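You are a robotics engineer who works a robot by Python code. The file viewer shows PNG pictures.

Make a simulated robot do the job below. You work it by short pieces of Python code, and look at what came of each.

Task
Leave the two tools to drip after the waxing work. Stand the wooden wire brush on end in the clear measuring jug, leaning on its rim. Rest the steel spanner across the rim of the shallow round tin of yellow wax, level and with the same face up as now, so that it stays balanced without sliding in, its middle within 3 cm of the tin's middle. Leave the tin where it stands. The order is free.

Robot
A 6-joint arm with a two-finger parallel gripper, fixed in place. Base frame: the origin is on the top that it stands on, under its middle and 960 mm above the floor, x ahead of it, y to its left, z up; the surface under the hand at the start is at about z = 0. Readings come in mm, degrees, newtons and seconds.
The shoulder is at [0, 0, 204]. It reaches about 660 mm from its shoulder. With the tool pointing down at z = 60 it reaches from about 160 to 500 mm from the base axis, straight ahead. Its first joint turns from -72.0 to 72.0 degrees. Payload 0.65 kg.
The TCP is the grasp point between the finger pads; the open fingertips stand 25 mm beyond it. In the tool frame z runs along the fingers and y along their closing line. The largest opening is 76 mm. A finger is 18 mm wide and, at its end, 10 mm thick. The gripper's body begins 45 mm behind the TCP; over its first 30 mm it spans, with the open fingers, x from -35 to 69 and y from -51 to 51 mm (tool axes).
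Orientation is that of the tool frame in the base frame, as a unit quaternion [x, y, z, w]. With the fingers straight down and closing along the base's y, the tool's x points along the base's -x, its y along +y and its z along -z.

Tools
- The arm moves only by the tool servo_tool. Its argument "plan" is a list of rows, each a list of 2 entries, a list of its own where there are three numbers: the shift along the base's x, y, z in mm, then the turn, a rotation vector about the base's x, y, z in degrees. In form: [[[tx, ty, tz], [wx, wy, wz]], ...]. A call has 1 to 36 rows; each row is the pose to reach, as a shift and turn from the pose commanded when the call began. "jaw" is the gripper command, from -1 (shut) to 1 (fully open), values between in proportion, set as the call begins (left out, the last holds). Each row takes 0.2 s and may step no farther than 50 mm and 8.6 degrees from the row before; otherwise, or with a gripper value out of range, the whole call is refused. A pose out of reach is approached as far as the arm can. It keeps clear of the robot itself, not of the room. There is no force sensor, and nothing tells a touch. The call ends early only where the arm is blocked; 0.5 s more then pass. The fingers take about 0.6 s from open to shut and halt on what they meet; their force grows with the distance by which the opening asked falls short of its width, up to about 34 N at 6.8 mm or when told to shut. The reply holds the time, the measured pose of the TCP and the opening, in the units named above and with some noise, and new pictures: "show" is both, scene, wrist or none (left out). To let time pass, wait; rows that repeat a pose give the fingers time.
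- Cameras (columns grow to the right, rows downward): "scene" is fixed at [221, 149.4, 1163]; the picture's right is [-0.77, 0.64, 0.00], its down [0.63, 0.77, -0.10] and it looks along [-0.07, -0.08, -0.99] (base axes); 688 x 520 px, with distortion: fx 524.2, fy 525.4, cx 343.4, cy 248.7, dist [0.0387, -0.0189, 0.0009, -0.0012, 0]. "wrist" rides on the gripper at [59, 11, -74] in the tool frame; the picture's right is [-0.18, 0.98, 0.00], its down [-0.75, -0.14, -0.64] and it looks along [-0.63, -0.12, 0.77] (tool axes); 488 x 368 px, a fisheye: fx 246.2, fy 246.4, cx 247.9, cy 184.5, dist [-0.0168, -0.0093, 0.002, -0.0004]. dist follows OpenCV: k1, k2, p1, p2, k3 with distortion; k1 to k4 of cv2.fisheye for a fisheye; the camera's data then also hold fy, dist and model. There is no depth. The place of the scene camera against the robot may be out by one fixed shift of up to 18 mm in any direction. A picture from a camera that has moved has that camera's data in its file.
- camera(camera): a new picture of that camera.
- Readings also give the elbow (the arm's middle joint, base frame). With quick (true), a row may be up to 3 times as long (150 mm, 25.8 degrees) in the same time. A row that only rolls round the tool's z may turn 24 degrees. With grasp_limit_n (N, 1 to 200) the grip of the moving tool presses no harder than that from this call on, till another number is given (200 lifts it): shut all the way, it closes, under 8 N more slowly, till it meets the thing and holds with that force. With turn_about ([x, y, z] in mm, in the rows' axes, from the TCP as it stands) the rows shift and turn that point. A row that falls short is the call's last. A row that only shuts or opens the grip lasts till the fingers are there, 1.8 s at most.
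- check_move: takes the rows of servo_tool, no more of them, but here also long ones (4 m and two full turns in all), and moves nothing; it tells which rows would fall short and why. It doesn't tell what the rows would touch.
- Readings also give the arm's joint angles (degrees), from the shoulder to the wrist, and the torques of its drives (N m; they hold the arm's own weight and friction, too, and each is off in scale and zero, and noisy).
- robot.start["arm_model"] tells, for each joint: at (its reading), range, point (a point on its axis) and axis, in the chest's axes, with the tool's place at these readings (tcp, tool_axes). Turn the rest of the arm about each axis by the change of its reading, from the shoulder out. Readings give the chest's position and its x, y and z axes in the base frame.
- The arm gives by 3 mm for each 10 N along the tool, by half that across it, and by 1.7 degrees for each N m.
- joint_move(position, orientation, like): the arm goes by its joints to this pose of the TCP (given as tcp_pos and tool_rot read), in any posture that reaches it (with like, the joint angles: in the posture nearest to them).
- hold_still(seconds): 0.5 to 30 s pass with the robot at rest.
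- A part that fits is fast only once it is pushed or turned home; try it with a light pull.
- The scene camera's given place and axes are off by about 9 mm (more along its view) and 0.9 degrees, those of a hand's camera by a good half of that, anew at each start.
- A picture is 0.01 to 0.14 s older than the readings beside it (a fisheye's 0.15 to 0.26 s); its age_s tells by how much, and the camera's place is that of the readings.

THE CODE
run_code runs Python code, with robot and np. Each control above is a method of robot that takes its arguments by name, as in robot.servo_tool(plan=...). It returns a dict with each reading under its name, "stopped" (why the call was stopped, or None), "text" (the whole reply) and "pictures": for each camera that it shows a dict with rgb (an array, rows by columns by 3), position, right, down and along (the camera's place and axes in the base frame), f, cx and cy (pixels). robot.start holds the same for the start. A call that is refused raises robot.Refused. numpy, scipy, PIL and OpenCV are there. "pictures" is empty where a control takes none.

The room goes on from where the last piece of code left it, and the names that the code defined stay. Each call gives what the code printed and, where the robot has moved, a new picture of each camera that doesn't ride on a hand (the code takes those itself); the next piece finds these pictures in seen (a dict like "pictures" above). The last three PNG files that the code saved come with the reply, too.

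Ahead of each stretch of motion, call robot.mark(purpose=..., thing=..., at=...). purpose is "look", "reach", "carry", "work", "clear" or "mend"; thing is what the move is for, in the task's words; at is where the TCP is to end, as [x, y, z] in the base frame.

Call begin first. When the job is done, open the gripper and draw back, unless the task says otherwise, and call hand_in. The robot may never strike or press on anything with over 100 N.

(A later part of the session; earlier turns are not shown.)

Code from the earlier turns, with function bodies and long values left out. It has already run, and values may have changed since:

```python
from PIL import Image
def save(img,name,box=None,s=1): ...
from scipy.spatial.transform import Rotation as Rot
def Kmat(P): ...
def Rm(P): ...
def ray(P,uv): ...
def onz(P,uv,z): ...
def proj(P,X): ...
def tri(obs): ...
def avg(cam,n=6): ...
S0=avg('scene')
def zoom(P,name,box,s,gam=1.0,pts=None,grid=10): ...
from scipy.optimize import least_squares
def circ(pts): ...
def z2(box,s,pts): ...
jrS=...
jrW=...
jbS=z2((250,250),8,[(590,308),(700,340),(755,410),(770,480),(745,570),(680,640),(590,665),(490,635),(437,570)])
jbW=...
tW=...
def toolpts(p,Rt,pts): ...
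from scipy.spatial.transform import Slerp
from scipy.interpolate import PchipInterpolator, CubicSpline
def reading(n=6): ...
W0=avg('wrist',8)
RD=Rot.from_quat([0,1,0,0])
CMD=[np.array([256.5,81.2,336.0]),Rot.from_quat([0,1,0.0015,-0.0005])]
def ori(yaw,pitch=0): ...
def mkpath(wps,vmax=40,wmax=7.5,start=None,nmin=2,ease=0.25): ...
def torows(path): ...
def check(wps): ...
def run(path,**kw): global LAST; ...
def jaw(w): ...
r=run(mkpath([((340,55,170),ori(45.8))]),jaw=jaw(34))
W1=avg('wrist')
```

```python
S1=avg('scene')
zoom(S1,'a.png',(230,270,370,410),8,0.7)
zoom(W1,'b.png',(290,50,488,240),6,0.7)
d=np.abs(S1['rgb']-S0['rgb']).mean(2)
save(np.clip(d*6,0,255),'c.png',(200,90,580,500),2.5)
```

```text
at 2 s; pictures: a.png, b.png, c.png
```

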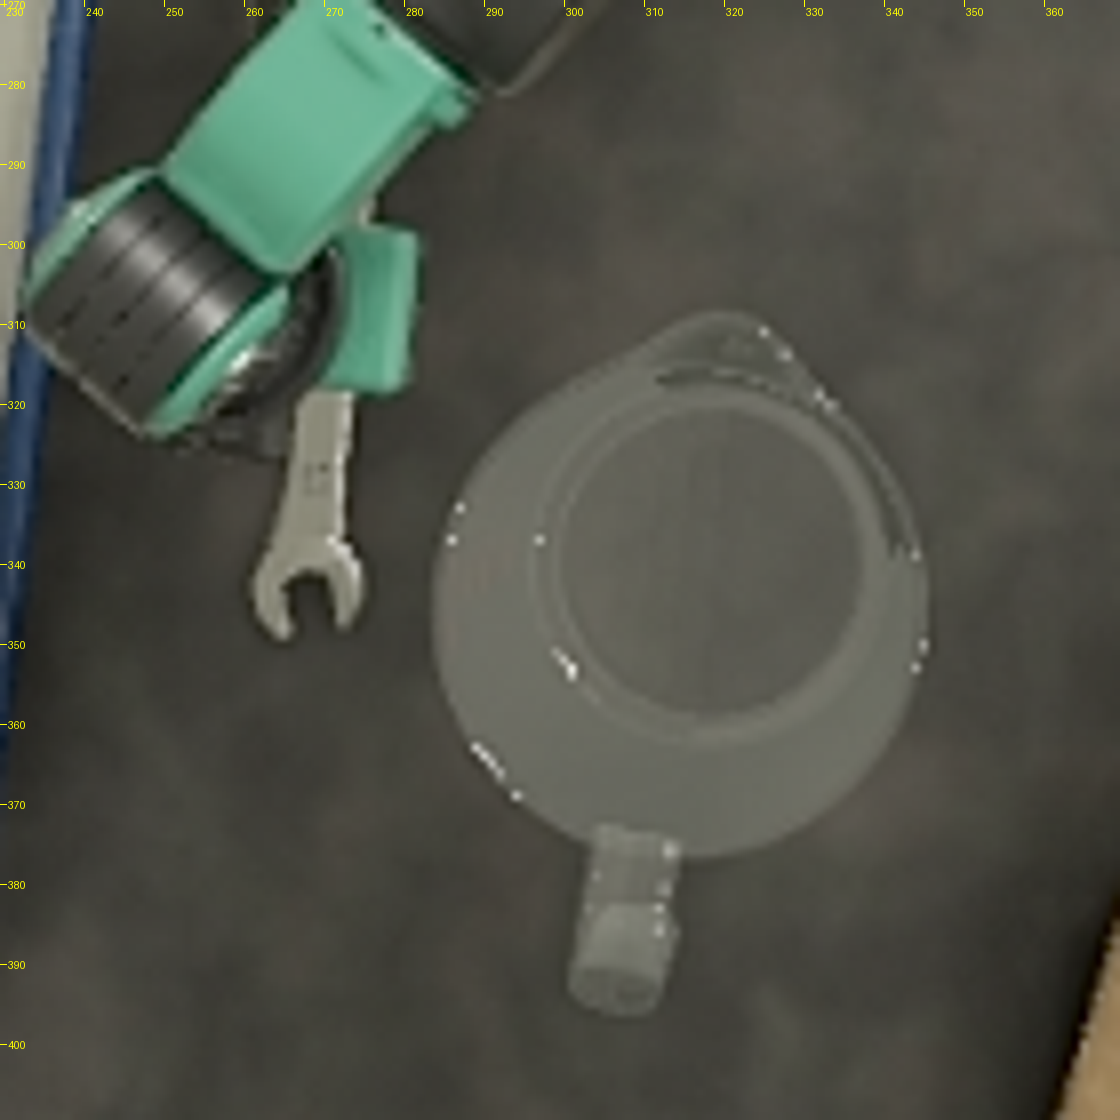

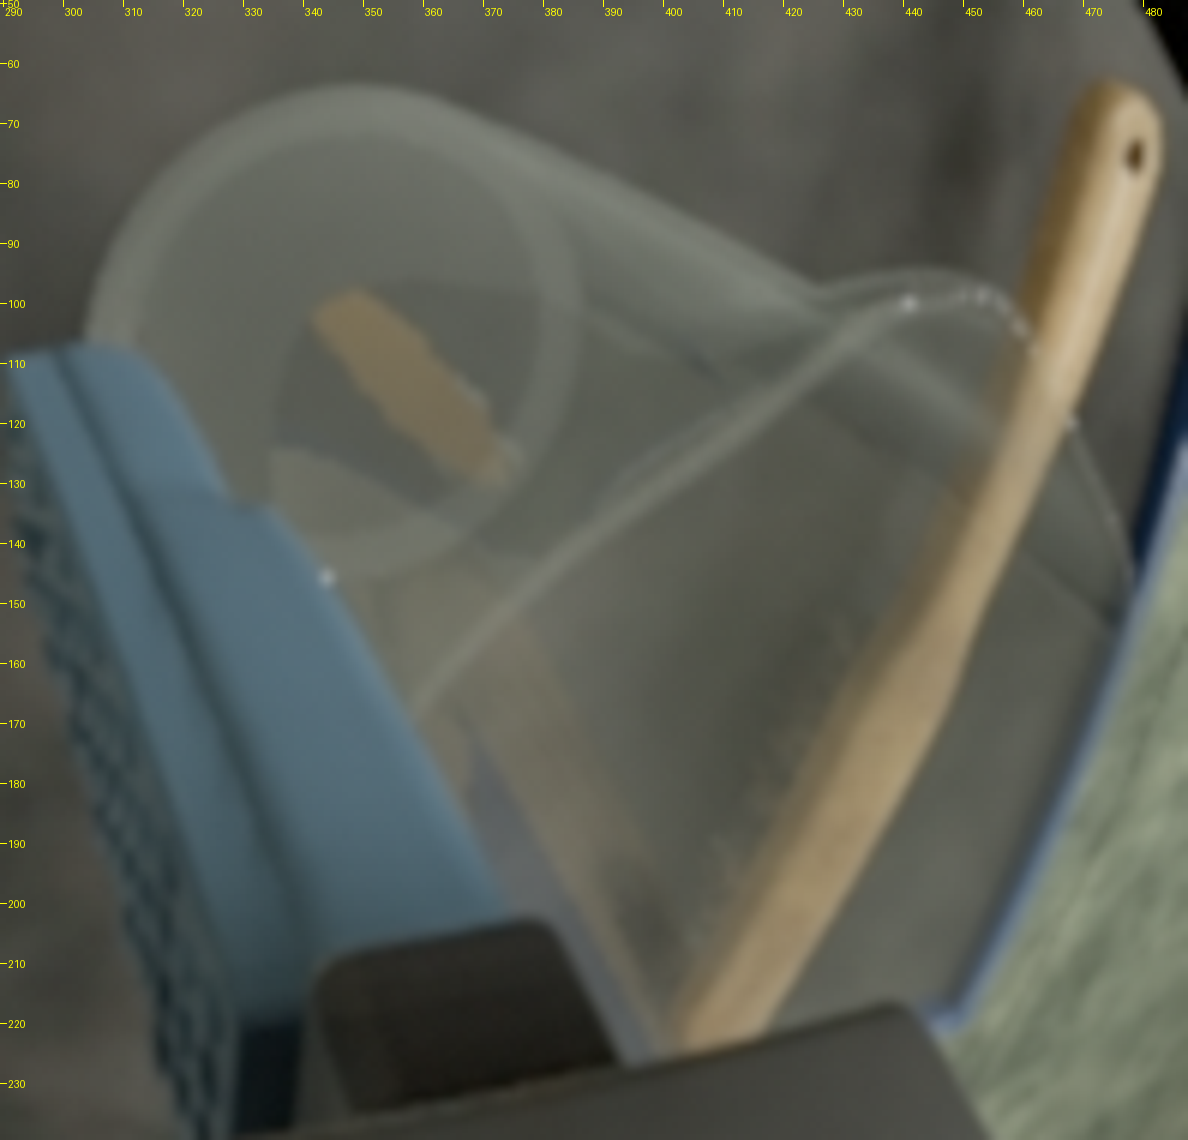

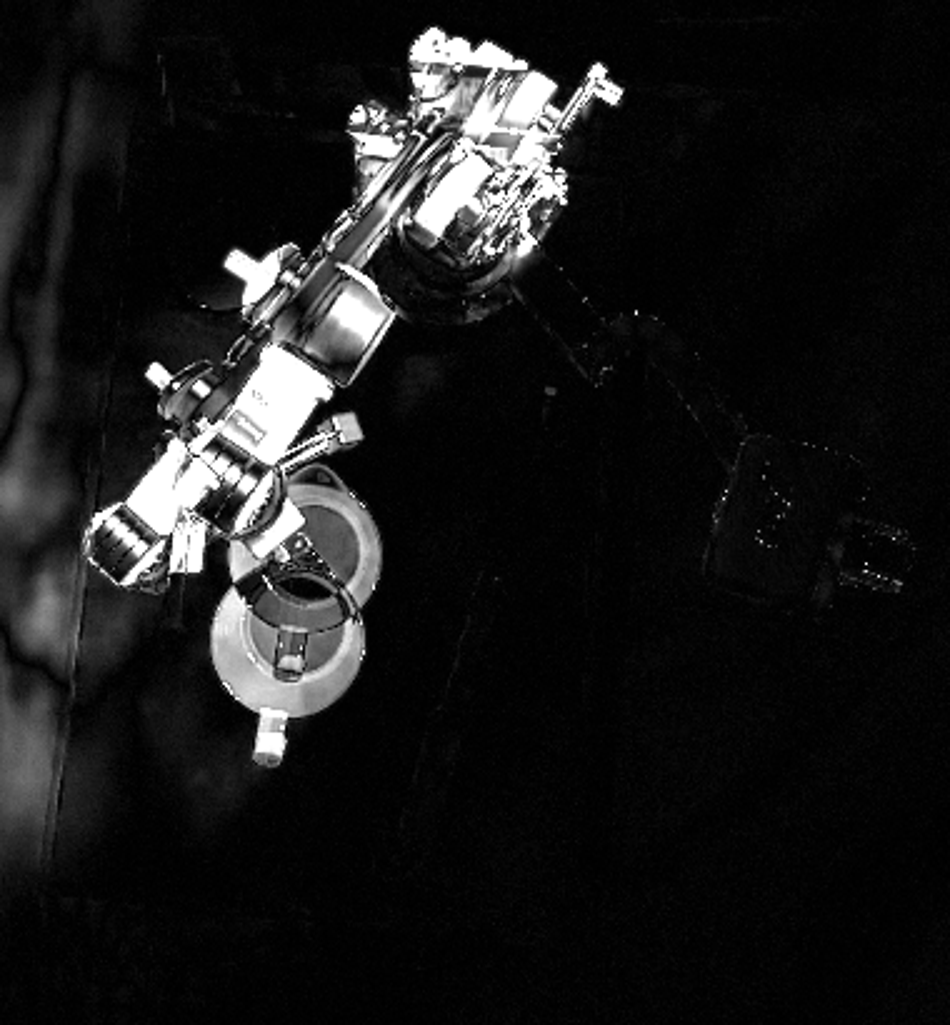

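```python
zoom(W1,'a.png',(180,0,320,165),7,0.8)
zoom(W0,'b.png',(140,90,360,200),6,0.7)
zoom(S1,'c.png',(255,160,325,230),14,0.8)
```

```text
at 2 s; pictures: a.png, b.png, c.png
```

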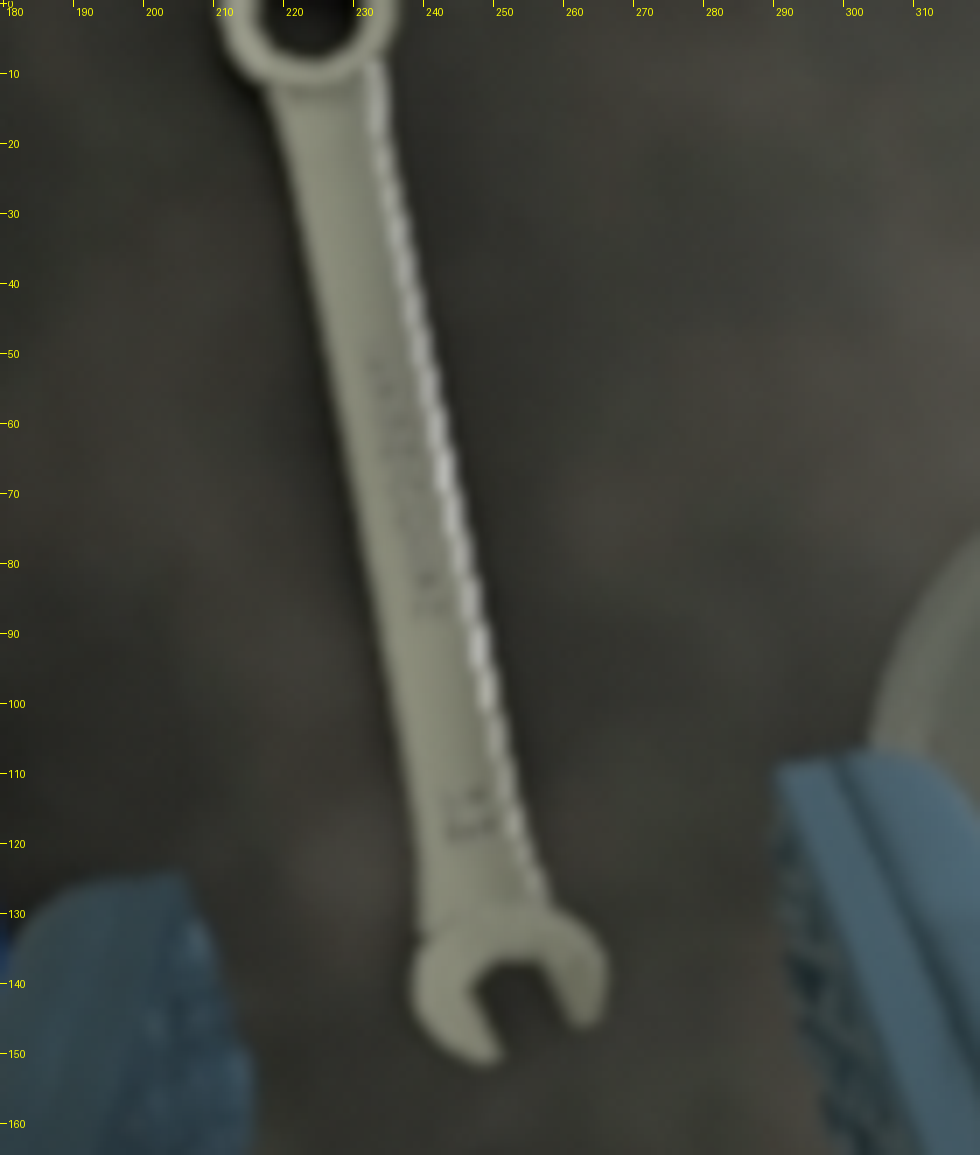

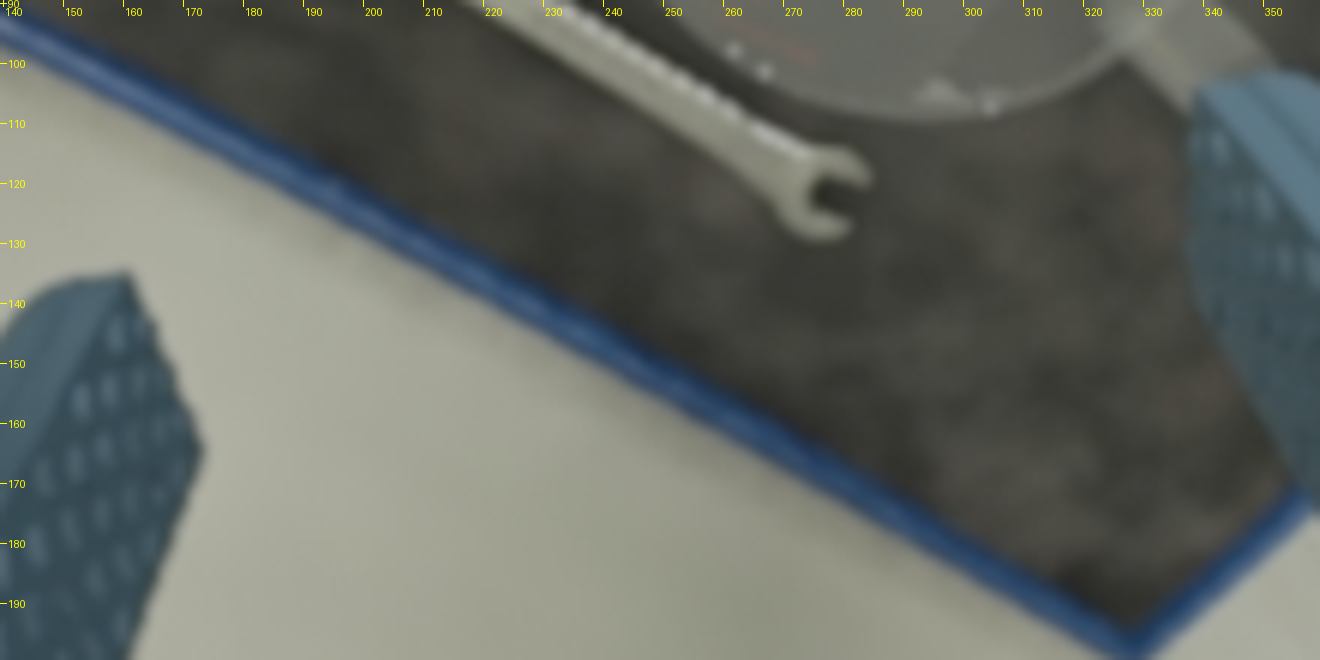

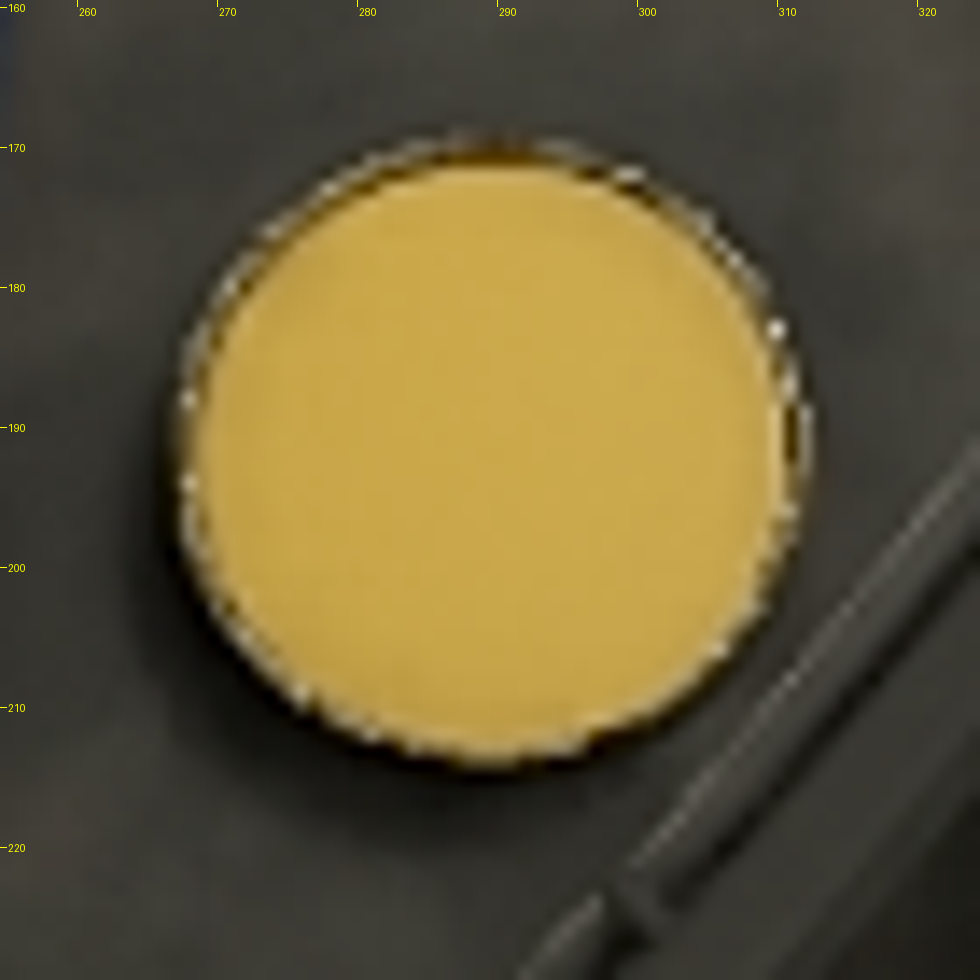

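```python
def mount(P,tcp,q):
    Rt=Rot.from_quat(q).as_matrix();return Rt.T@(P['position']-np.array(tcp)),Rot.from_matrix(Rt.T@Rm(P))
m0=mount(W0,robot.start['tcp_pos'],robot.start['tool_rot']);m1=mount(W1,W1['r']['tcp_pos'],W1['r']['tool_rot'])
print(m0[0],m1[0],np.degrees((m0[1]*m1[1].inv()).magnitude()))
MT=(m0[0]+m1[0])/2;MR=Rot.concatenate([m0[1],m1[1]]).mean().as_matrix()
def corr(P,c):
    Q={k:v for k,v in P.items()};R=Rm(P);Q['position']=np.array(P['position'])+R@c[:3]
    R2=R@Rot.from_rotvec(np.radians(c[3:6])).as_matrix();Q['right'],Q['down'],Q['along']=R2.T;return Q
WT=dict(W0);WT['position']=MT;WT['right'],WT['down'],WT['along']=MR.T   # wrist camera in the tool frame
CAM={'S':S1,'W0':W0,'W1':W1}
PT={'throat':{'S':(268.2,340.8),'W0':(274.5,120.3),'W1':(252,137)},
 'tipA':{'S':(272.6,347.9),'W0':(284.3,119.8),'W1':(263.2,146)},
 'tipB':{'S':(265,349),'W0':(281,127.3),'W1':(250.5,151)},
 'ring':{'W0':(204,77.7),'W1':(223.8,1.2)},
 'hole':{'S':(397,319.8),'W1':(478.6,75.3)},
 'cA':{'S':(254,141),'W0':(57,53.5)},'cB':{'S':(428.5,467),'W0':(459.5,64.5),'W1':(448.5,220.5)},'cC':{'S':(216.8,445.5),'W0':(328.5,199)}}
ZP={'throat':(4,2),'tipA':(4,2),'tipB':(4,2),'ring':(9,5)}
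jrS1=z2((230,270),8,[(432,610),(450,510),(505,430),(452,705),(515,795),(580,840),(705,857),(800,828),(880,757),(920,675),(931,605),(915,520),(880,455)])
jbS1=z2((230,270),8,[(710,380),(610,412),(545,485),(527,565),(545,645),(610,720),(705,748),(800,720),(870,645),(890,560),(870,480),(805,408)])
jbW1=z2((290,50),6,[(85,335),(120,230),(200,140),(290,93),(360,83),(440,98),(570,250),(582,330),(560,430),(480,535),(400,572)])
jrW1=z2((290,50),6,[(415,695),(490,622),(570,545),(640,487)])
tS1=z2((255,160),14,[(490,140),(372,162),(328,188),(272,230),(228,287),(188,398),(188,482),(200,560),(243,638),(302,692),(370,735),(490,760),(600,722),(718,650),(757,600),(788,512),(806,430),(777,328),(735,258),(703,218),(630,174),(560,147)])
CIR={'tin':[('S',tS1),('W0',tW)],'jr0':[('S',jrS),('W0',jrW)],'jb0':[('S',jbS),('W0',jbW)],'jr1':[('S',jrS1),('W1',jrW1)],'jb1':[('S',jbS1),('W1',jbW1)]}
C0={'tin':[148,-116,35,49],'jr0':[253,133,150,59],'jb0':[253,133,2,49],'jr1':[305,175,150,59],'jb1':[305,175,2,49]}
FING=[((161,134.6),1,-1,76),((173.7,164.5),-1,-1,76),((338.5,104),1,1,76),((205.5,124),1,-1,34),((216,152),-1,-1,34),((290.3,108.8),1,1,34)]
def bundle(extra=None,verbose=True):
    pn=list(PT);cn=list(CIR)
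    x0=np.r_[np.zeros(12),9,25,0,np.concatenate([tri([(CAM[c],uv) for c,uv in PT[k].items()])[0] for k in pn]),np.concatenate([C0[k] for k in cn])]
    def un(x):
        cams={k:corr(P,x[:6] if k[0]=='W' else x[6:12]) for k,P in CAM.items()}
        pts={k:x[15+3*i:18+3*i] for i,k in enumerate(pn)};o=15+3*len(pn)
        cs={k:x[o+4*i:o+4+4*i] for i,k in enumerate(cn)};return cams,pts,cs
    def f(x):
        cams,pts,cs=un(x);res=[x[:3]/[3,3,5],x[3:6]/.4,x[6:9]/[11,11,13],x[9:12]/.6,[(x[12]-9)/.7,(x[13]-25)/.7,x[14]/1.]]
        for k in pn:
            for c,uv in PT[k].items():res.append((proj(cams[c],pts[k])-uv)/(0.8 if k[0]=='c' else 0.5))
            if k in ZP:res.append([(pts[k][2]-ZP[k][0])/ZP[k][1]])
        res.append([(pts['cA'][2]-pts['cB'][2])/1,(pts['cA'][2]-pts['cC'][2])/1])
        for k in cn:
            for c,uv in CIR[k]:
                p=onz(cams[c],uv,cs[k][2]);res.append((np.linalg.norm(p[:,:2]-cs[k][:2],axis=1)-cs[k][3])/1.3)
        for i in '01':
            res.append((cs['jr'+i][:2]-cs['jb'+i][:2])/.5);res.append([(cs['jb'+i][2]-3)/2])
        res.append((cs['jr0'][2:]-cs['jr1'][2:])/.3)
        wt=corr(WT,x[:6])
        for uv,sx,sy,w in FING:res.append((proj(wt,(sx*x[12],sy*(w/2+x[14]),x[13]))-uv)/1.0)
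        if extra:res+=extra(cams,pts,cs,x)
        return np.concatenate([np.ravel(r) for r in res])
    s=least_squares(f,x0,loss='soft_l1',f_scale=2)
    cams,pts,cs=un(s.x)
    if verbose:
        print('cost',s.cost,len(s.fun));print('wrist',s.x[:6],'scene',s.x[6:12],'fing',s.x[12:15])
        for k in pn:print(k,pts[k],[ (proj(cams[c],pts[k])-uv).round(1).tolist() for c,uv in PT[k].items()])
        for k in cn:print(k,cs[k])
        print([(proj(corr(WT,s.x[:6]),(sx*s.x[12],sy*(w/2+s.x[14]),s.x[13]))-uv).round(1).tolist() for uv,sx,sy,w in FING])
    return s.x,cams,pts,cs
X,cams,pts,cs=bundle()
```

```text
[ 59.9  10.8 -74.3] [ 58.   11.9 -74. ] 0.11549944082517115
cost 50.33484522474524 207
wrist [-1.7  3.1 12.6 -0.5  0.1  0.6] scene [-1.2 -5.  -3.6 -0.1 -0.2  0. ] fing [ 7.9 24.9  0.4]
throat [403.  103.6   5.5] [[-0.3, 0.2], [0.3, 0.2], [0.0, -0.4]]
tipA [405.6 121.    4.5] [[-0.6, 0.1], [0.2, 0.3], [0.3, -0.4]]
tipB [419.1 113.    4.9] [[-0.2, 0.2], [0.1, 0.0], [0.0, -0.2]]
ring [301.5   2.1   4.5] [[0.6, 0.4], [-0.0, -0.4]]
hole [157.9 245.4  37.7] [[-0.0, 0.0], [0.0, -0.0]]
cA [ 148.  -265.     4.9] [[0.1, 0.3], [-0.4, 0.0]]
cB [306.3 525.6   5.1] [[-1.2, 0.8], [0.8, -0.0], [0.4, -1.9]]
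cC [622.8 205.1   4.8] [[-0.0, -0.2], [0.2, 0.1]]
tin [ 159.7 -120.1   23.2   49.5]
jr0 [266.1 130.6 140.3  60.3]
jb0 [266.4 130.4   3.1  48.4]
jr1 [316.7 171.2 140.2  60.3]
jb1 [316.7 170.9  -2.1  50.6]
[[-0.0, -0.2], [-0.4, -1.7], [0.4, -1.0], [0.5, -0.0], [-0.2, 2.7], [-0.7, 0.3]]
at 2 s; pictures: none, as the robot has not moved
```

```python
r=run(mkpath([((350,55.5,135),ori(45.2)),((354.5,55.8,70),ori(45.2))],vmax=30))
W2=avg('wrist');W2['r']=r
W2c=corr(W2,X[:6])
print(W2['position'])
zoom(W2,'a.png',(0,0,488,368),2.5,0.7,proj(W2c,[pts[k] for k in('throat','tipA','tipB','hole')]+[(355.1,55.7,4)]),20)
zoom(W2,'b.png',(180,0,340,250),5,0.8,proj(W2c,[pts[k] for k in('throat','tipA','tipB','hole')]+[(355.1,55.7,4)]),10)
```

```text
5 rows t 3.7 tcp [355.3, 55.5, 70.7] err [ 0.8 -0.3  0.7] [0.1 0.1 0.2] w 34.2 q [-8.9, 33.5, 0.0, 131.8, 0.1, 90.1, -36.5] tq [0.6, -6.76, 0.06, -3.7, 0.0, 0.04, -0.05]
[305.6  21.8 146.5]
at 4 s; pictures: scene, a.png, b.png
```

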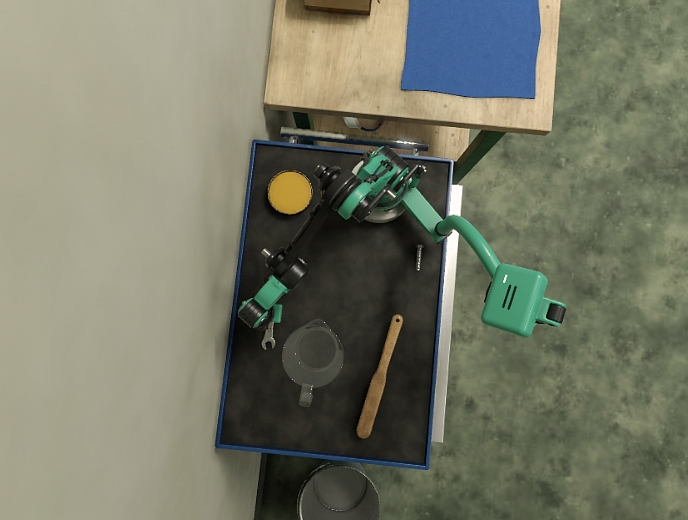

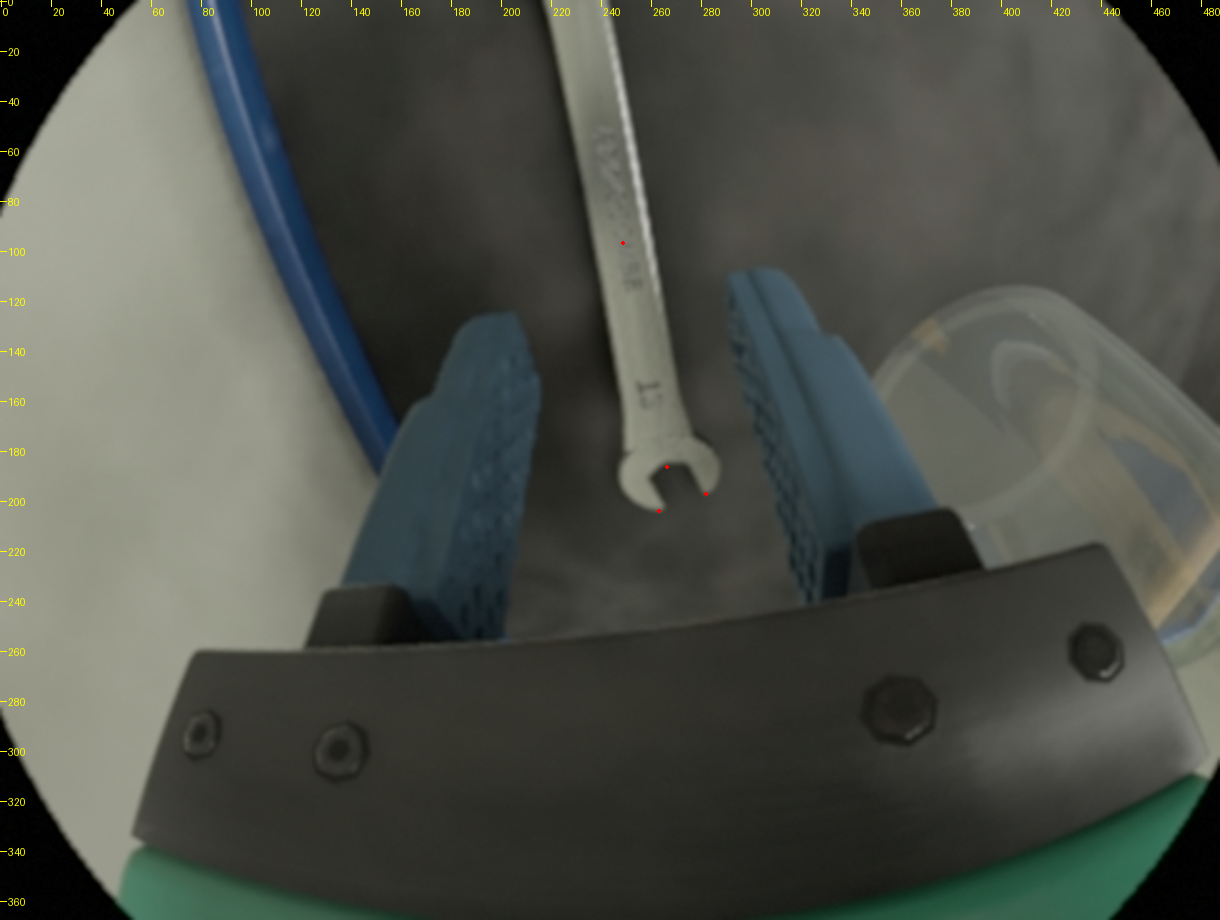

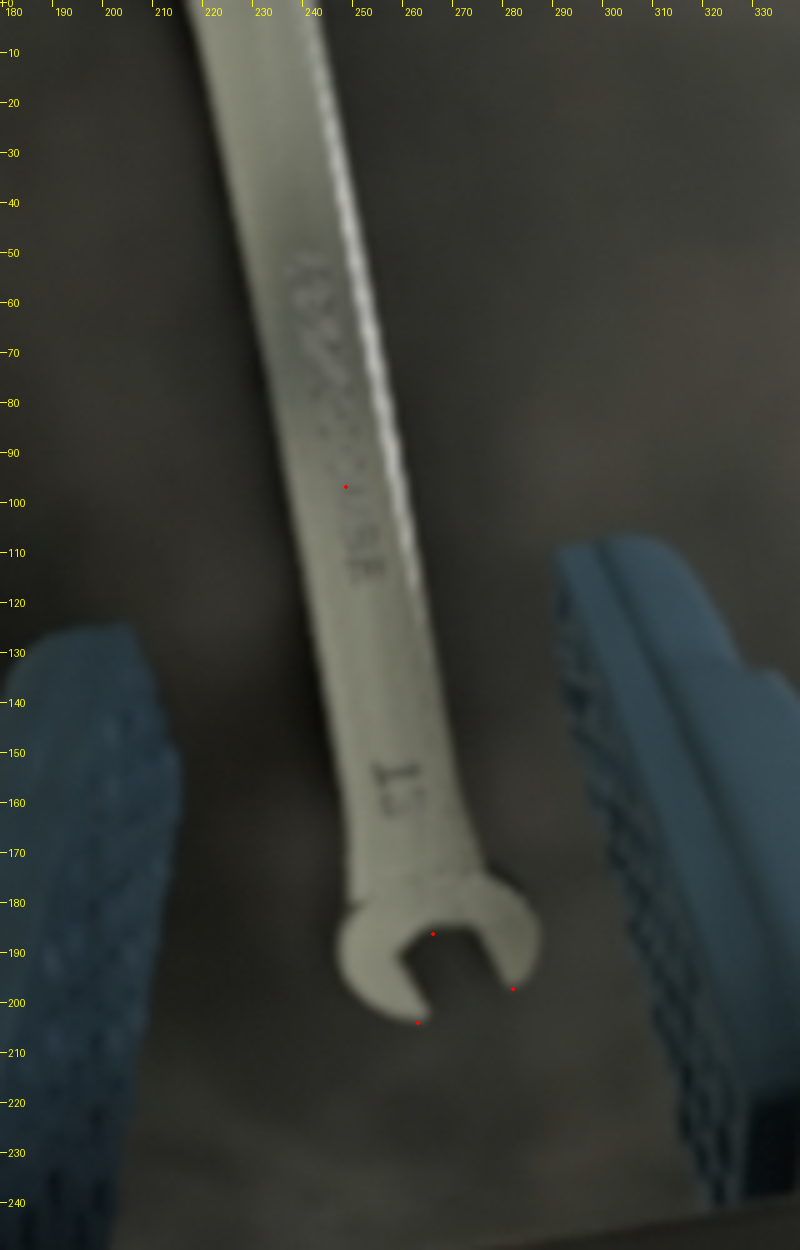

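```python
S2=avg('scene',4)
r=robot.hold_still(seconds=1.0);print(r['text'])
S3=avg('scene',4)
im=np.hstack([S[ 'rgb'][270:430,230:370] for S in (S1,S2,S3)])
save(255*(im/255)**.7,'a.png',None,3.5)
print(np.abs(S3['rgb']-S2['rgb'])[310:420,275:350].mean(),np.abs(S1['rgb']-S2['rgb'])[310:420,275:350].mean())
```

```text
time_s: 4.7
tcp_pos: [355.3, 55.5, 71.1]
tool_rot: [-0.386, 0.923, 0.001, -0.001]
width: 34.2
joint angles: [-8.9, 33.5, 0.0, 131.7, 0.1, 90.1, -36.5]
joint torques: [0.56, -6.53, 0.07, -3.41, 0.0, 0.02, -0.04]
elbow: [109.5, 20.9, 373.1]
chest position: [-0.6, 0.0, 203.8]
chest axes: [[1.0, 0.0, 0.0], [0.0, 1.0, 0.0], [0.0, 0.0, 1.0]]
0.444979797979798 7.1924915824915825
at 5 s; pictures: scene, a.png
```

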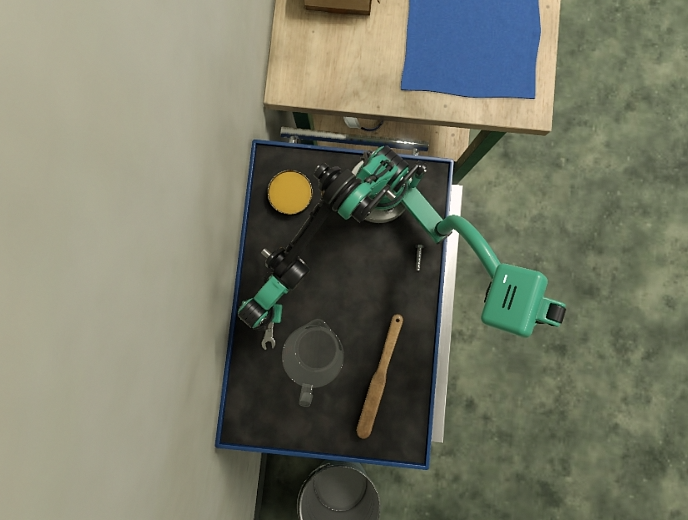

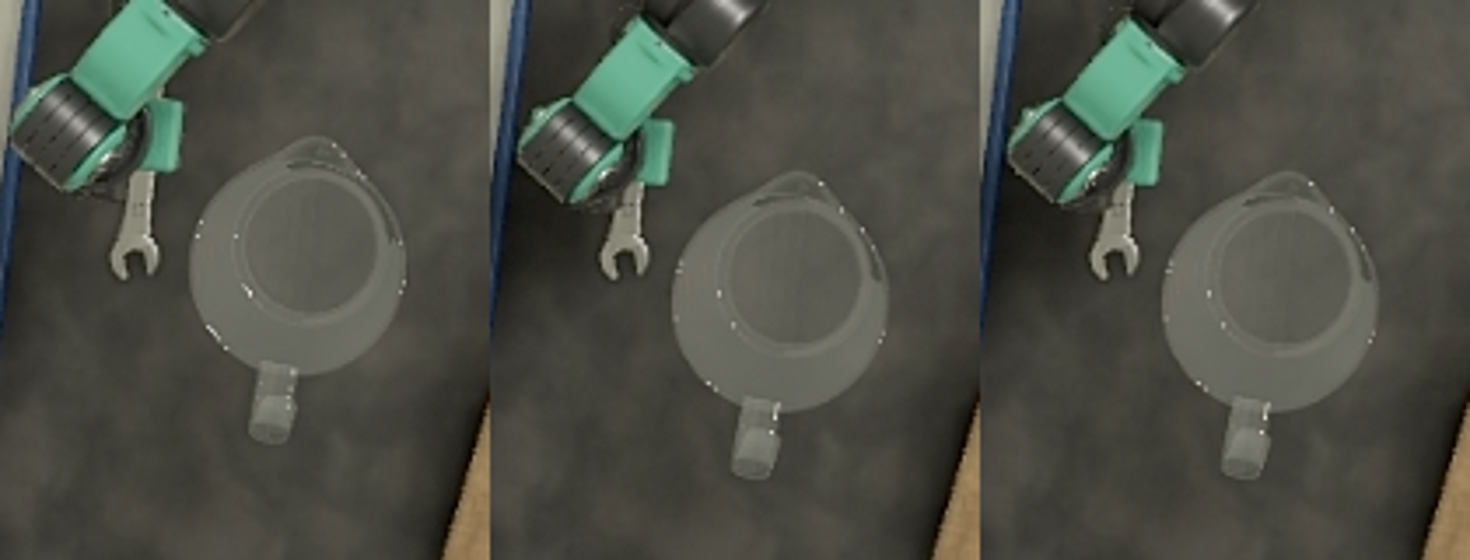

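```python
CAM['W2']=W2
PT['throat']['W2']=(266,185.3);PT['tipA']['W2']=(282.5,196.6);PT['tipB']['W2']=(264.5,203.2)
X,cams,pts,cs=bundle()
D45=np.array([1,1,0])/2**.5;N45=np.array([1,-1,0])/2**.5
def tcp_from(P):
    Rt=Rm(P)@MR.T;return P['position']-Rt@np.array([59,11,-74.]),Rot.from_matrix(Rt)
print(tcp_from(W2)[0],tcp_from(W1)[0],tcp_from(W0)[0])
# shank edges
g=W2['rgb'].mean(2)
for v in (10,40,70,100,130,155):
    row=g[v,205:290];dr=np.gradient(row);l=205+np.argmax(dr[:int(25+v*.17)]);rr=205+np.argmin(dr)
    p=onz(cams['W2'],[(l,v),(rr,v)],3.5);print(v,l,rr,p@D45,p@N45,(p@N45).mean())
```

```text
cost 52.23421038961918 213
wrist [-1.8  3.6 12.1 -0.4  0.1  0.7] scene [-1.2 -5.2 -5.3 -0.1 -0.1  0.1] fing [ 7.8 24.7  0.5]
throat [403.1 103.8   4.5] [[-0.4, 0.3], [0.2, 0.2], [0.0, -0.6], [0.1, 0.1]]
tipA [405.4 121.2   4.1] [[-0.6, 0.1], [0.1, 0.3], [0.5, -0.5], [-0.1, 0.1]]
tipB [418.6 113.5   4.6] [[-0.0, 0.1], [0.1, -0.1], [0.6, -0.4], [-0.5, 0.2]]
ring [301.    1.9   3.5] [[0.4, 0.5], [0.0, -0.4]]
hole [157.4 246.   38.2] [[-0.0, 0.0], [0.0, -0.0]]
cA [ 146.9 -264.9    4.9] [[0.1, 0.3], [-0.5, 0.0]]
cB [306.4 526.8   5.1] [[-1.2, 0.8], [0.7, -0.1], [0.4, -2.0]]
cC [622.8 205.3   4.8] [[-0.0, -0.2], [0.2, 0.2]]
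tin [ 158.8 -119.9   23.1   49.6]
jr0 [265.7 131.  140.6  60.4]
jb0 [265.9 130.8   3.1  48.5]
jr1 [316.4 171.6 140.5  60.4]
jb1 [316.3 171.3  -2.2  50.7]
[[0.2, -0.2], [-0.3, -1.9], [0.3, -1.1], [0.4, 0.0], [-0.3, 2.5], [-0.6, 0.2]]
[354.8  56.2  72.5] [339.7  54.2 169.7] [256.1  81.5 336.1]
10 220 244 [237.4 240.1] [216.7 204.6] 210.65746777819834
40 226 250 [255.  257.6] [217.2 204.8] 211.00234657724127
70 232 256 [272.7 275.3] [217.7 204.7] 211.23285082649423
100 238 261 [291.4 293.9] [218.2 205.1] 211.6398904132383
130 243 266 [311.6 314.3] [219.3 205.3] 212.2744075067962
155 248 270 [330.6 333.4] [219.7 205.4] 212.56657671022438
at 5 s; pictures: none, as the robot has not moved
```

```python
g=290.5*D45+211.7*N45
r=run(mkpath([((g[0],g[1],24),ori(44.0))],vmax=18))
W3a=avg('wrist',3);print(tcp_from(W3a)[0])
r=run([(CMD[0],CMD[1])],jaw=-1)
W3=avg('wrist',4);print(tcp_from(W3)[0])
zoom(W3a,'a.png',(120,0,400,280),3.5,0.7,None,20)
zoom(W3,'b.png',(120,0,400,280),3.5,0.7,None,20)
```

```text
4 rows t 5.9 tcp [354.8, 56.0, 25.0] err [-0.3  0.3  1. ] [0.1 0.1 0.3] w 34.2 q [-8.8, 43.4, 0.0, 142.2, 0.1, 90.0, -35.5] tq [0.26, -6.57, 0.08, -2.76, -0.01, 0.01, -0.03]
[355.6  54.7  24.7]
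1 rows t 6.6 tcp [354.8, 56.1, 24.8] err [-0.3  0.4  0.8] [ 0.1  0.  -0.1] w 12.6 q [-8.8, 43.4, 0.0, 142.3, 0.1, 90.0, -35.2] tq [0.65, -7.02, 0.11, -2.8, 0.07, -0.03, -0.05]
[355.3  55.3  24.6]
at 7 s; pictures: scene, a.png, b.png
```

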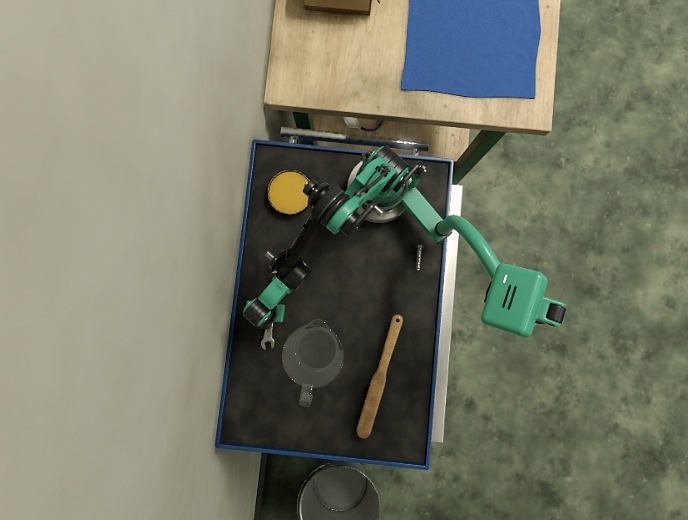

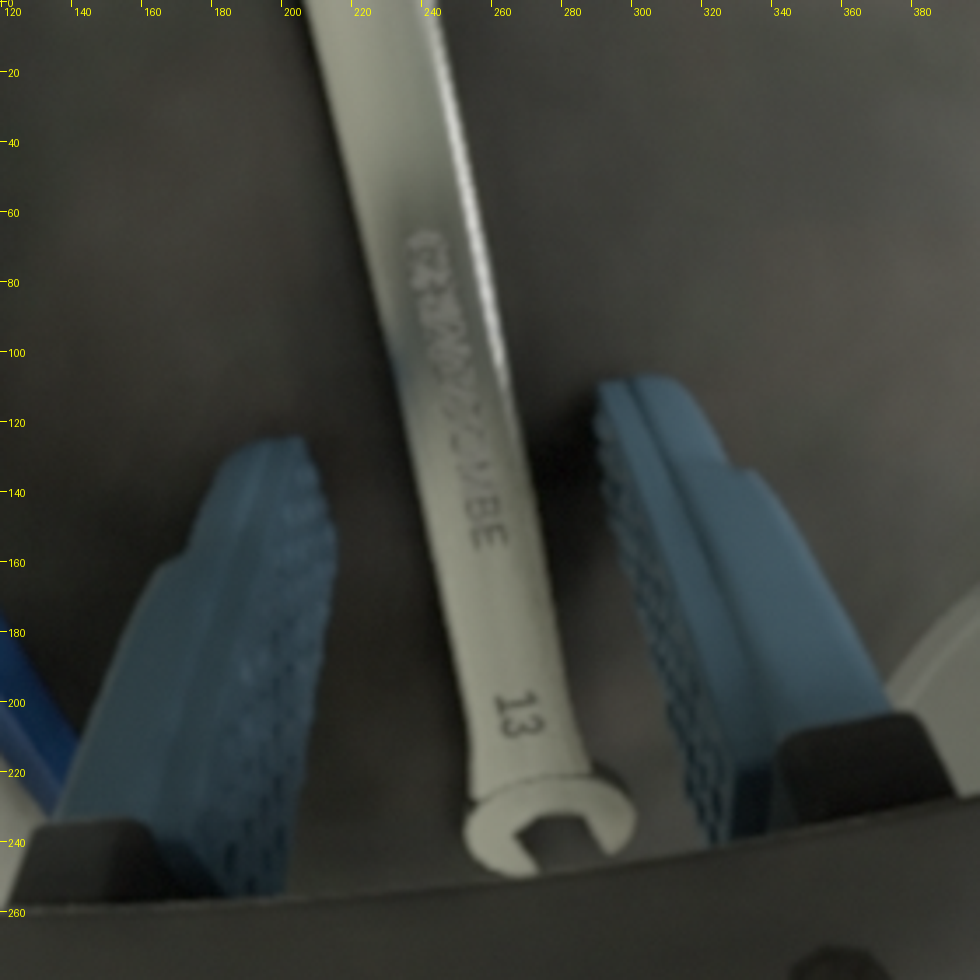

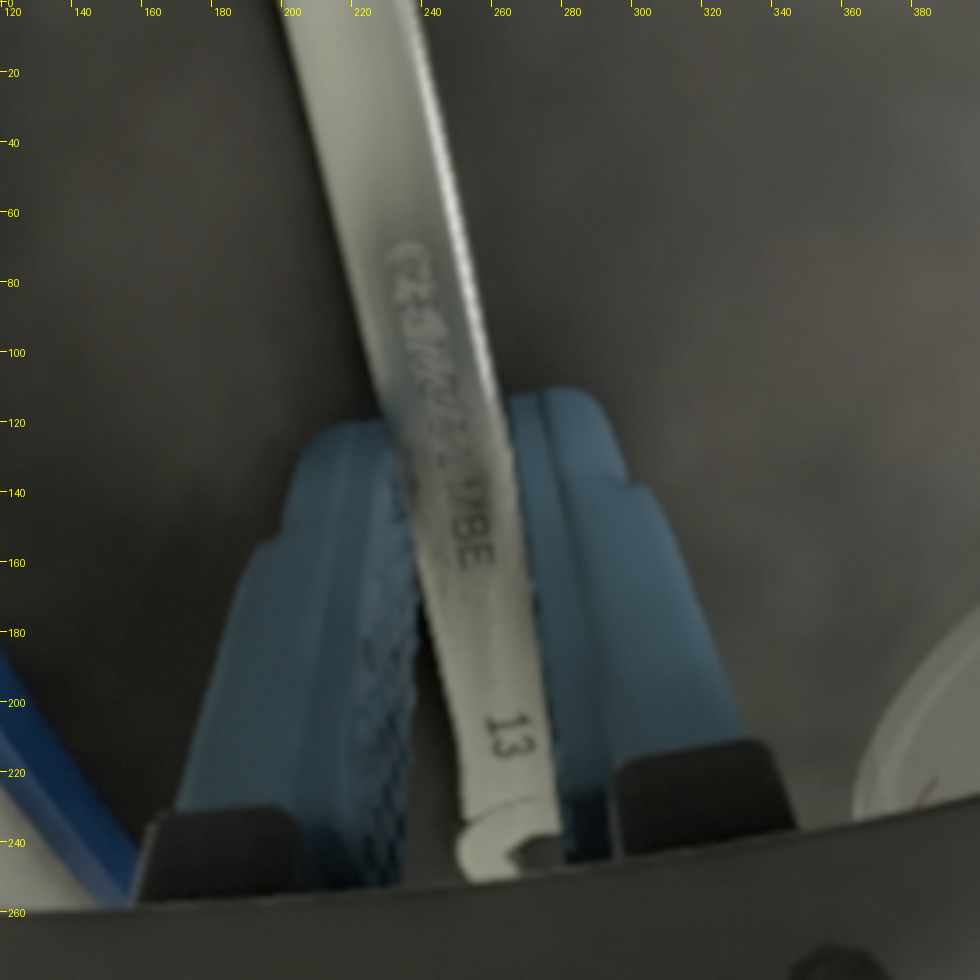

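```python
robot.mark(purpose='carry',thing='steel spanner',at=[159,-120,48])
p=CMD[0]
path=mkpath([((p[0]-4,p[1]-4,60),ori(44)),((300,2,92),ori(44)),((185,-98,95),ori(44)),((159,-120,88),ori(44))],vmax=36)
r=run(path)
W4=avg('wrist');print(tcp_from(W4)[0])
W4c=corr(W4,X[:6])
def ring(c,n=24): a=np.arange(n)*2*np.pi/n;return np.c_[c[0]+c[3]*np.cos(a),c[1]+c[3]*np.sin(a),np.full(n,c[2])]
zoom(W4,'a.png',(100,0,400,280),4,0.8,proj(W4c,ring(cs['tin'])),20)
S4=avg('scene',4)
zoom(S4,'b.png',(220,120,360,260),6,0.7)
```

```text
12 rows t 9.3 tcp [159.0, -120.6, 86.8] err [-0.  -0.6 -1.2] [0.1 0.1 0. ] w 12.6 q [37.2, -10.2, 0.0, 137.5, 0.1, 90.1, -81.3] tq [0.06, -1.85, 0.08, -3.38, -0.08, 0.01, 0.0]
[ 158.7 -120.    88.5]
at 9 s; pictures: scene, a.png, b.png
```

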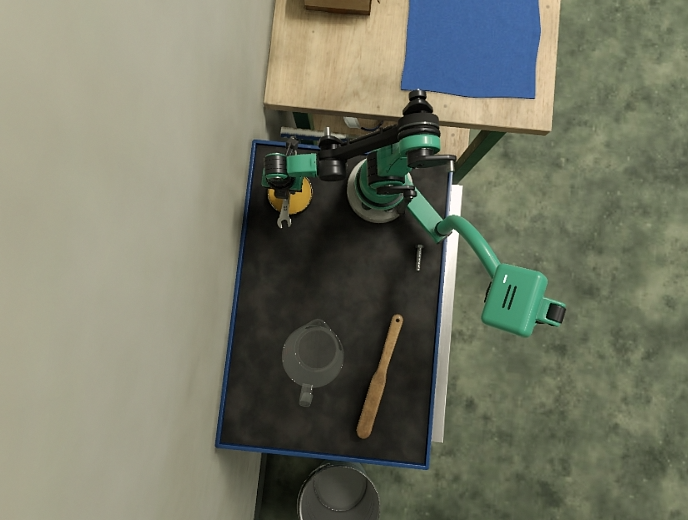

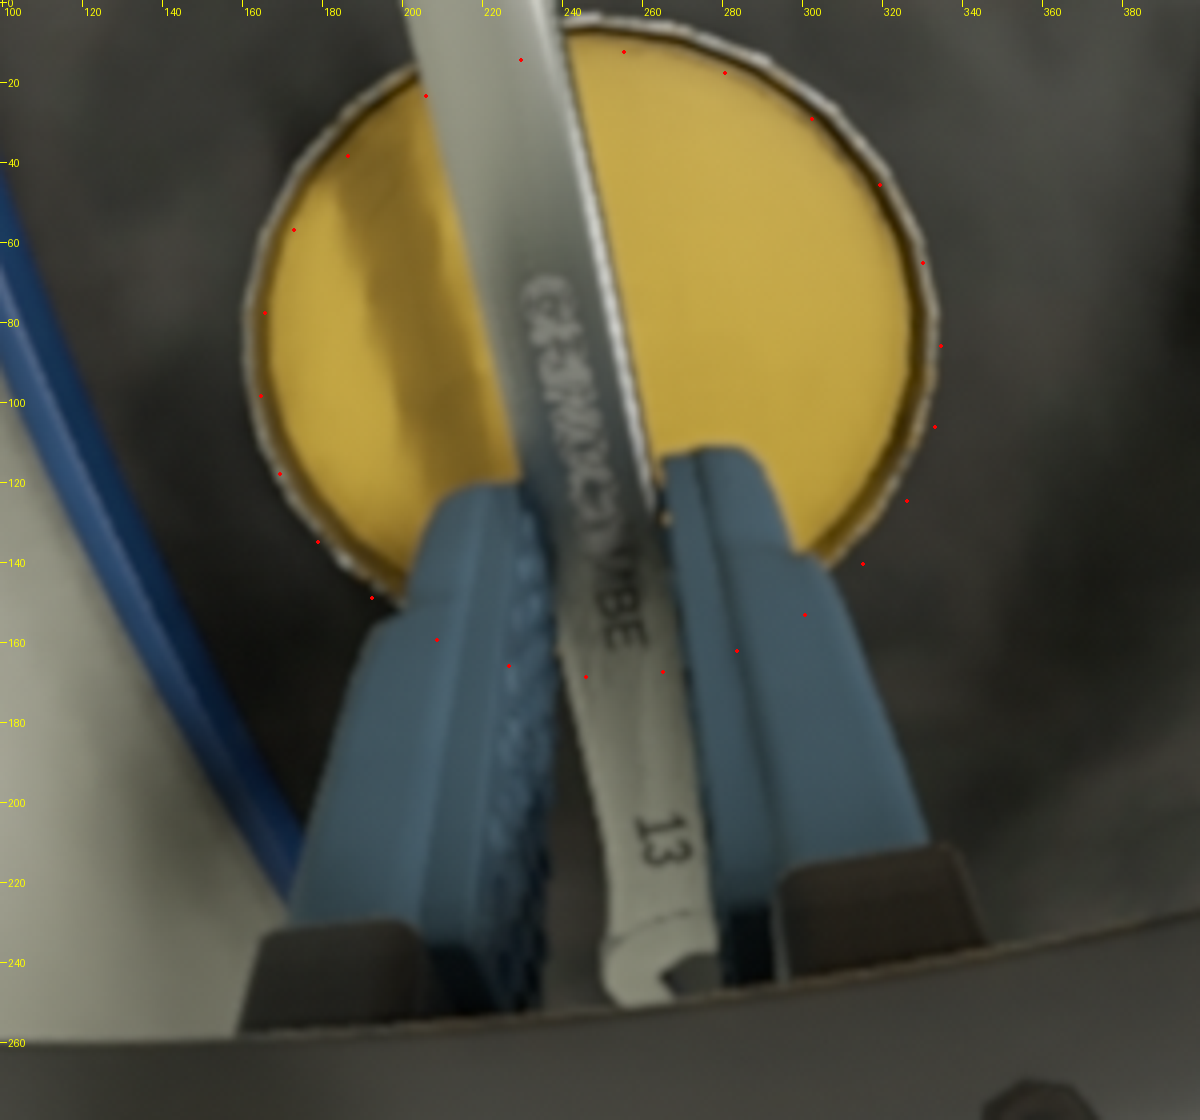

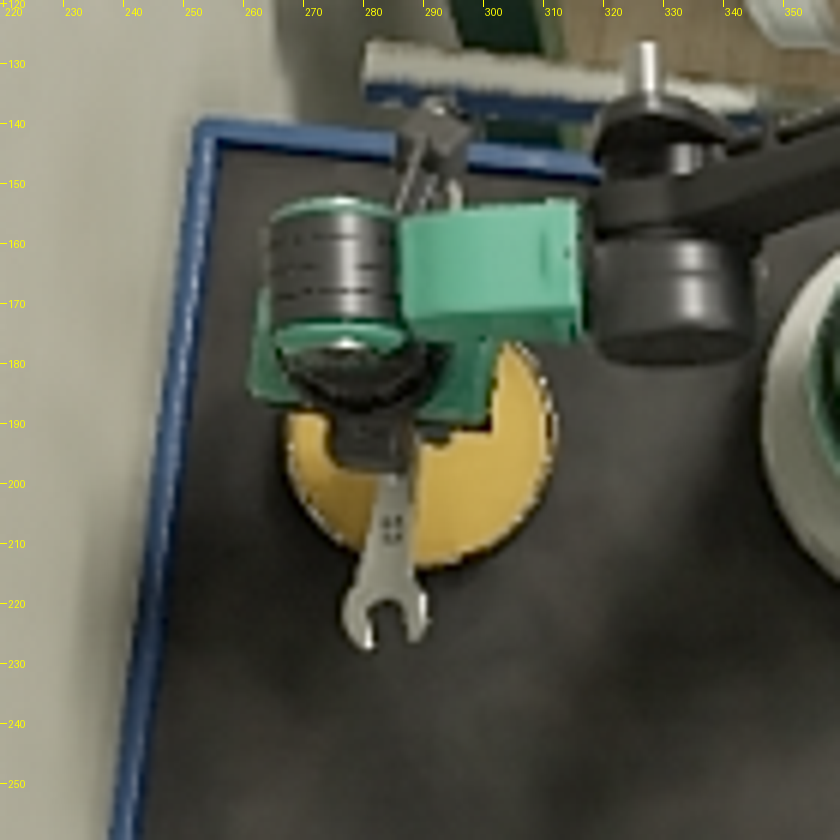

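```python
CAM['W4']=W4
tW4=z2((100,0),4,[(410,68),(350,108),(300,165),(265,235),(248,310),(251,390),(275,462),(310,520),(346,563),(395,601),(595,20),(680,31),(762,61),(830,110),(888,175),(920,245),(934,320),(929,395),(903,470),(865,527),(835,557)])
CIR['tin']=[('S',tS1),('W0',tW),('W4',tW4)]
X,cams,pts,cs=bundle()
for z in (20,23,26,29):print(z,circ(onz(cams['W4'],tW4,z)),circ(onz(cams['S'],tS1,z)),circ(onz(cams['W0'],tW,z)))
wax=z2((100,0),4,[(271,330),(283,420),(320,495),(385,565),(908,320),(900,405),(868,480),(820,540),(860,180),(895,250),(740,70),(620,41)])
for z in (14,17,20,23):print('wax',z,circ(onz(cams['W4'],wax,z)))
# spanner in the tool frame
wt=corr(WT,X[:6])
print('throat in tool',[onz(wt,(267,238.5),z) for z in (17,19,21)])
sc=corr(S4,X[6:12]);print(tri([(sc,(283.7,219.3)),(cams['W4'],(267.5,238.5))]),LAST['tcp_pos'])
```

```text
cost 57.89957108697326 234
wrist [-1.6  3.7 12.3 -0.3 -0.   0.7] scene [ -1.   -4.  -12.   -0.   -0.1   0.1] fing [ 7.8 24.7  0.5]
throat [402.7 103.2   4.9] [[-0.3, 0.2], [0.3, 0.6], [0.1, -0.7], [0.0, 0.0]]
tipA [405.  120.6   4.4] [[-0.5, 0.0], [0.2, 0.6], [0.6, -0.5], [-0.1, 0.0]]
tipB [418.2 112.9   4.8] [[0.2, 0.1], [0.2, 0.2], [0.7, -0.4], [-0.5, 0.1]]
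ring [300.9   1.4   2.1] [[0.6, 0.6], [-0.0, -0.5]]
hole [156.6 246.7  36.7] [[-0.1, 0.3], [0.1, -0.2]]
cA [ 145.2 -269.3    1.2] [[0.1, 0.4], [-0.5, -0.0]]
cB [306.3 529.3   1.5] [[-1.3, 0.9], [0.8, -0.1], [0.4, -2.3]]
cC [624.9 205.2   1.1] [[0.1, -0.2], [0.2, 0.3]]
tin [ 157.1 -123.    19.1   50.4]
jr0 [265.2 130.6 140.5  60.6]
jb0 [265.2 130.3   2.7  48.6]
jr1 [316.2 171.5 140.5  60.6]
jb1 [316.1 171.1  -3.3  50.9]
[[0.1, -0.2], [-0.4, -1.9], [0.3, -1.1], [0.4, 0.0], [-0.3, 2.5], [-0.7, 0.2]]
20 (array([ 156.6, -123.4]), np.float64(50.48436788088328), np.float64(0.18865933424134337)) (array([ 156.7, -123. ]), np.float64(49.602959196875474), np.float64(0.5986976688481696)) (array([ 157.9, -122.1]), np.float64(50.55723628176972), np.float64(0.2675910532451365))
23 (array([ 155.7, -123.9]), np.float64(49.36642336983579), np.float64(0.1844815921792819)) (array([ 156.9, -122.3]), np.float64(49.47416444463232), np.float64(0.5971431422800716)) (array([ 158.3, -120.5]), np.float64(50.16137324645547), np.float64(0.2654958159586204))
26 (array([ 154.9, -124.5]), np.float64(48.24847885878884), np.float64(0.1803038501172057)) (array([ 157. , -121.6]), np.float64(49.34536969238993), np.float64(0.5955886157119759)) (array([ 158.7, -118.8]), np.float64(49.765510211141034), np.float64(0.26340057867211053))
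29 (array([ 154.1, -125.1]), np.float64(47.13053434774142), np.float64(0.1761261080551396)) (array([ 157.2, -120.9]), np.float64(49.21657494014654), np.float64(0.5940340891438803)) (array([ 159.1, -117.2]), np.float64(49.369647175826216), np.float64(0.26130534138559913))
wax 14 (array([ 157.5, -123. ]), np.float64(48.67769325917012), np.float64(0.21467174761278696))
wax 17 (array([ 156.7, -123.5]), np.float64(47.645472189199545), np.float64(0.21011958652672794))
wax 20 (array([ 155.8, -124. ]), np.float64(46.6132511192283), np.float64(0.20556742544067513))
wax 23 (array([ 155. , -124.6]), np.float64(45.58103004925738), np.float64(0.20101526435461664))
throat in tool [array([-62.9,  -2.6,  17. ]), array([-65.5,  -2.9,  19. ]), array([-68.2,  -3.1,  21. ])]
(array([208.3, -74. ,  67.6]), [1.7154028917006443, 1.715402891700686]) [159.0, -120.6, 86.8]
at 9 s; pictures: none, as the robot has not moved
```

```python
def enh(P,box,s):
    a=P['rgb'][box[1]:box[3],box[0]:box[2]].mean(2);a=np.clip((a-20)/(170-20),0,1)*255
    Q={'rgb':np.zeros_like(P['rgb'])};Q['rgb'][box[1]:box[3],box[0]:box[2]]=a[...,None];zoom(Q,'t.png',box,s,1.0);return np.array(Image.open('t.png'))
save(np.hstack([enh(P,(220,130,310,260),8) for P in (W3a,W3)]),'a.png')
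save(np.hstack([enh(P,(195,0,285,130),8) for P in (W3a,W3)]),'b.png')
save(np.hstack([enh(P,(220,130,310,260),8) for P in (W3,W4)]),'c.png')
```

```text
at 9 s; pictures: b.png, t.png, c.png
```

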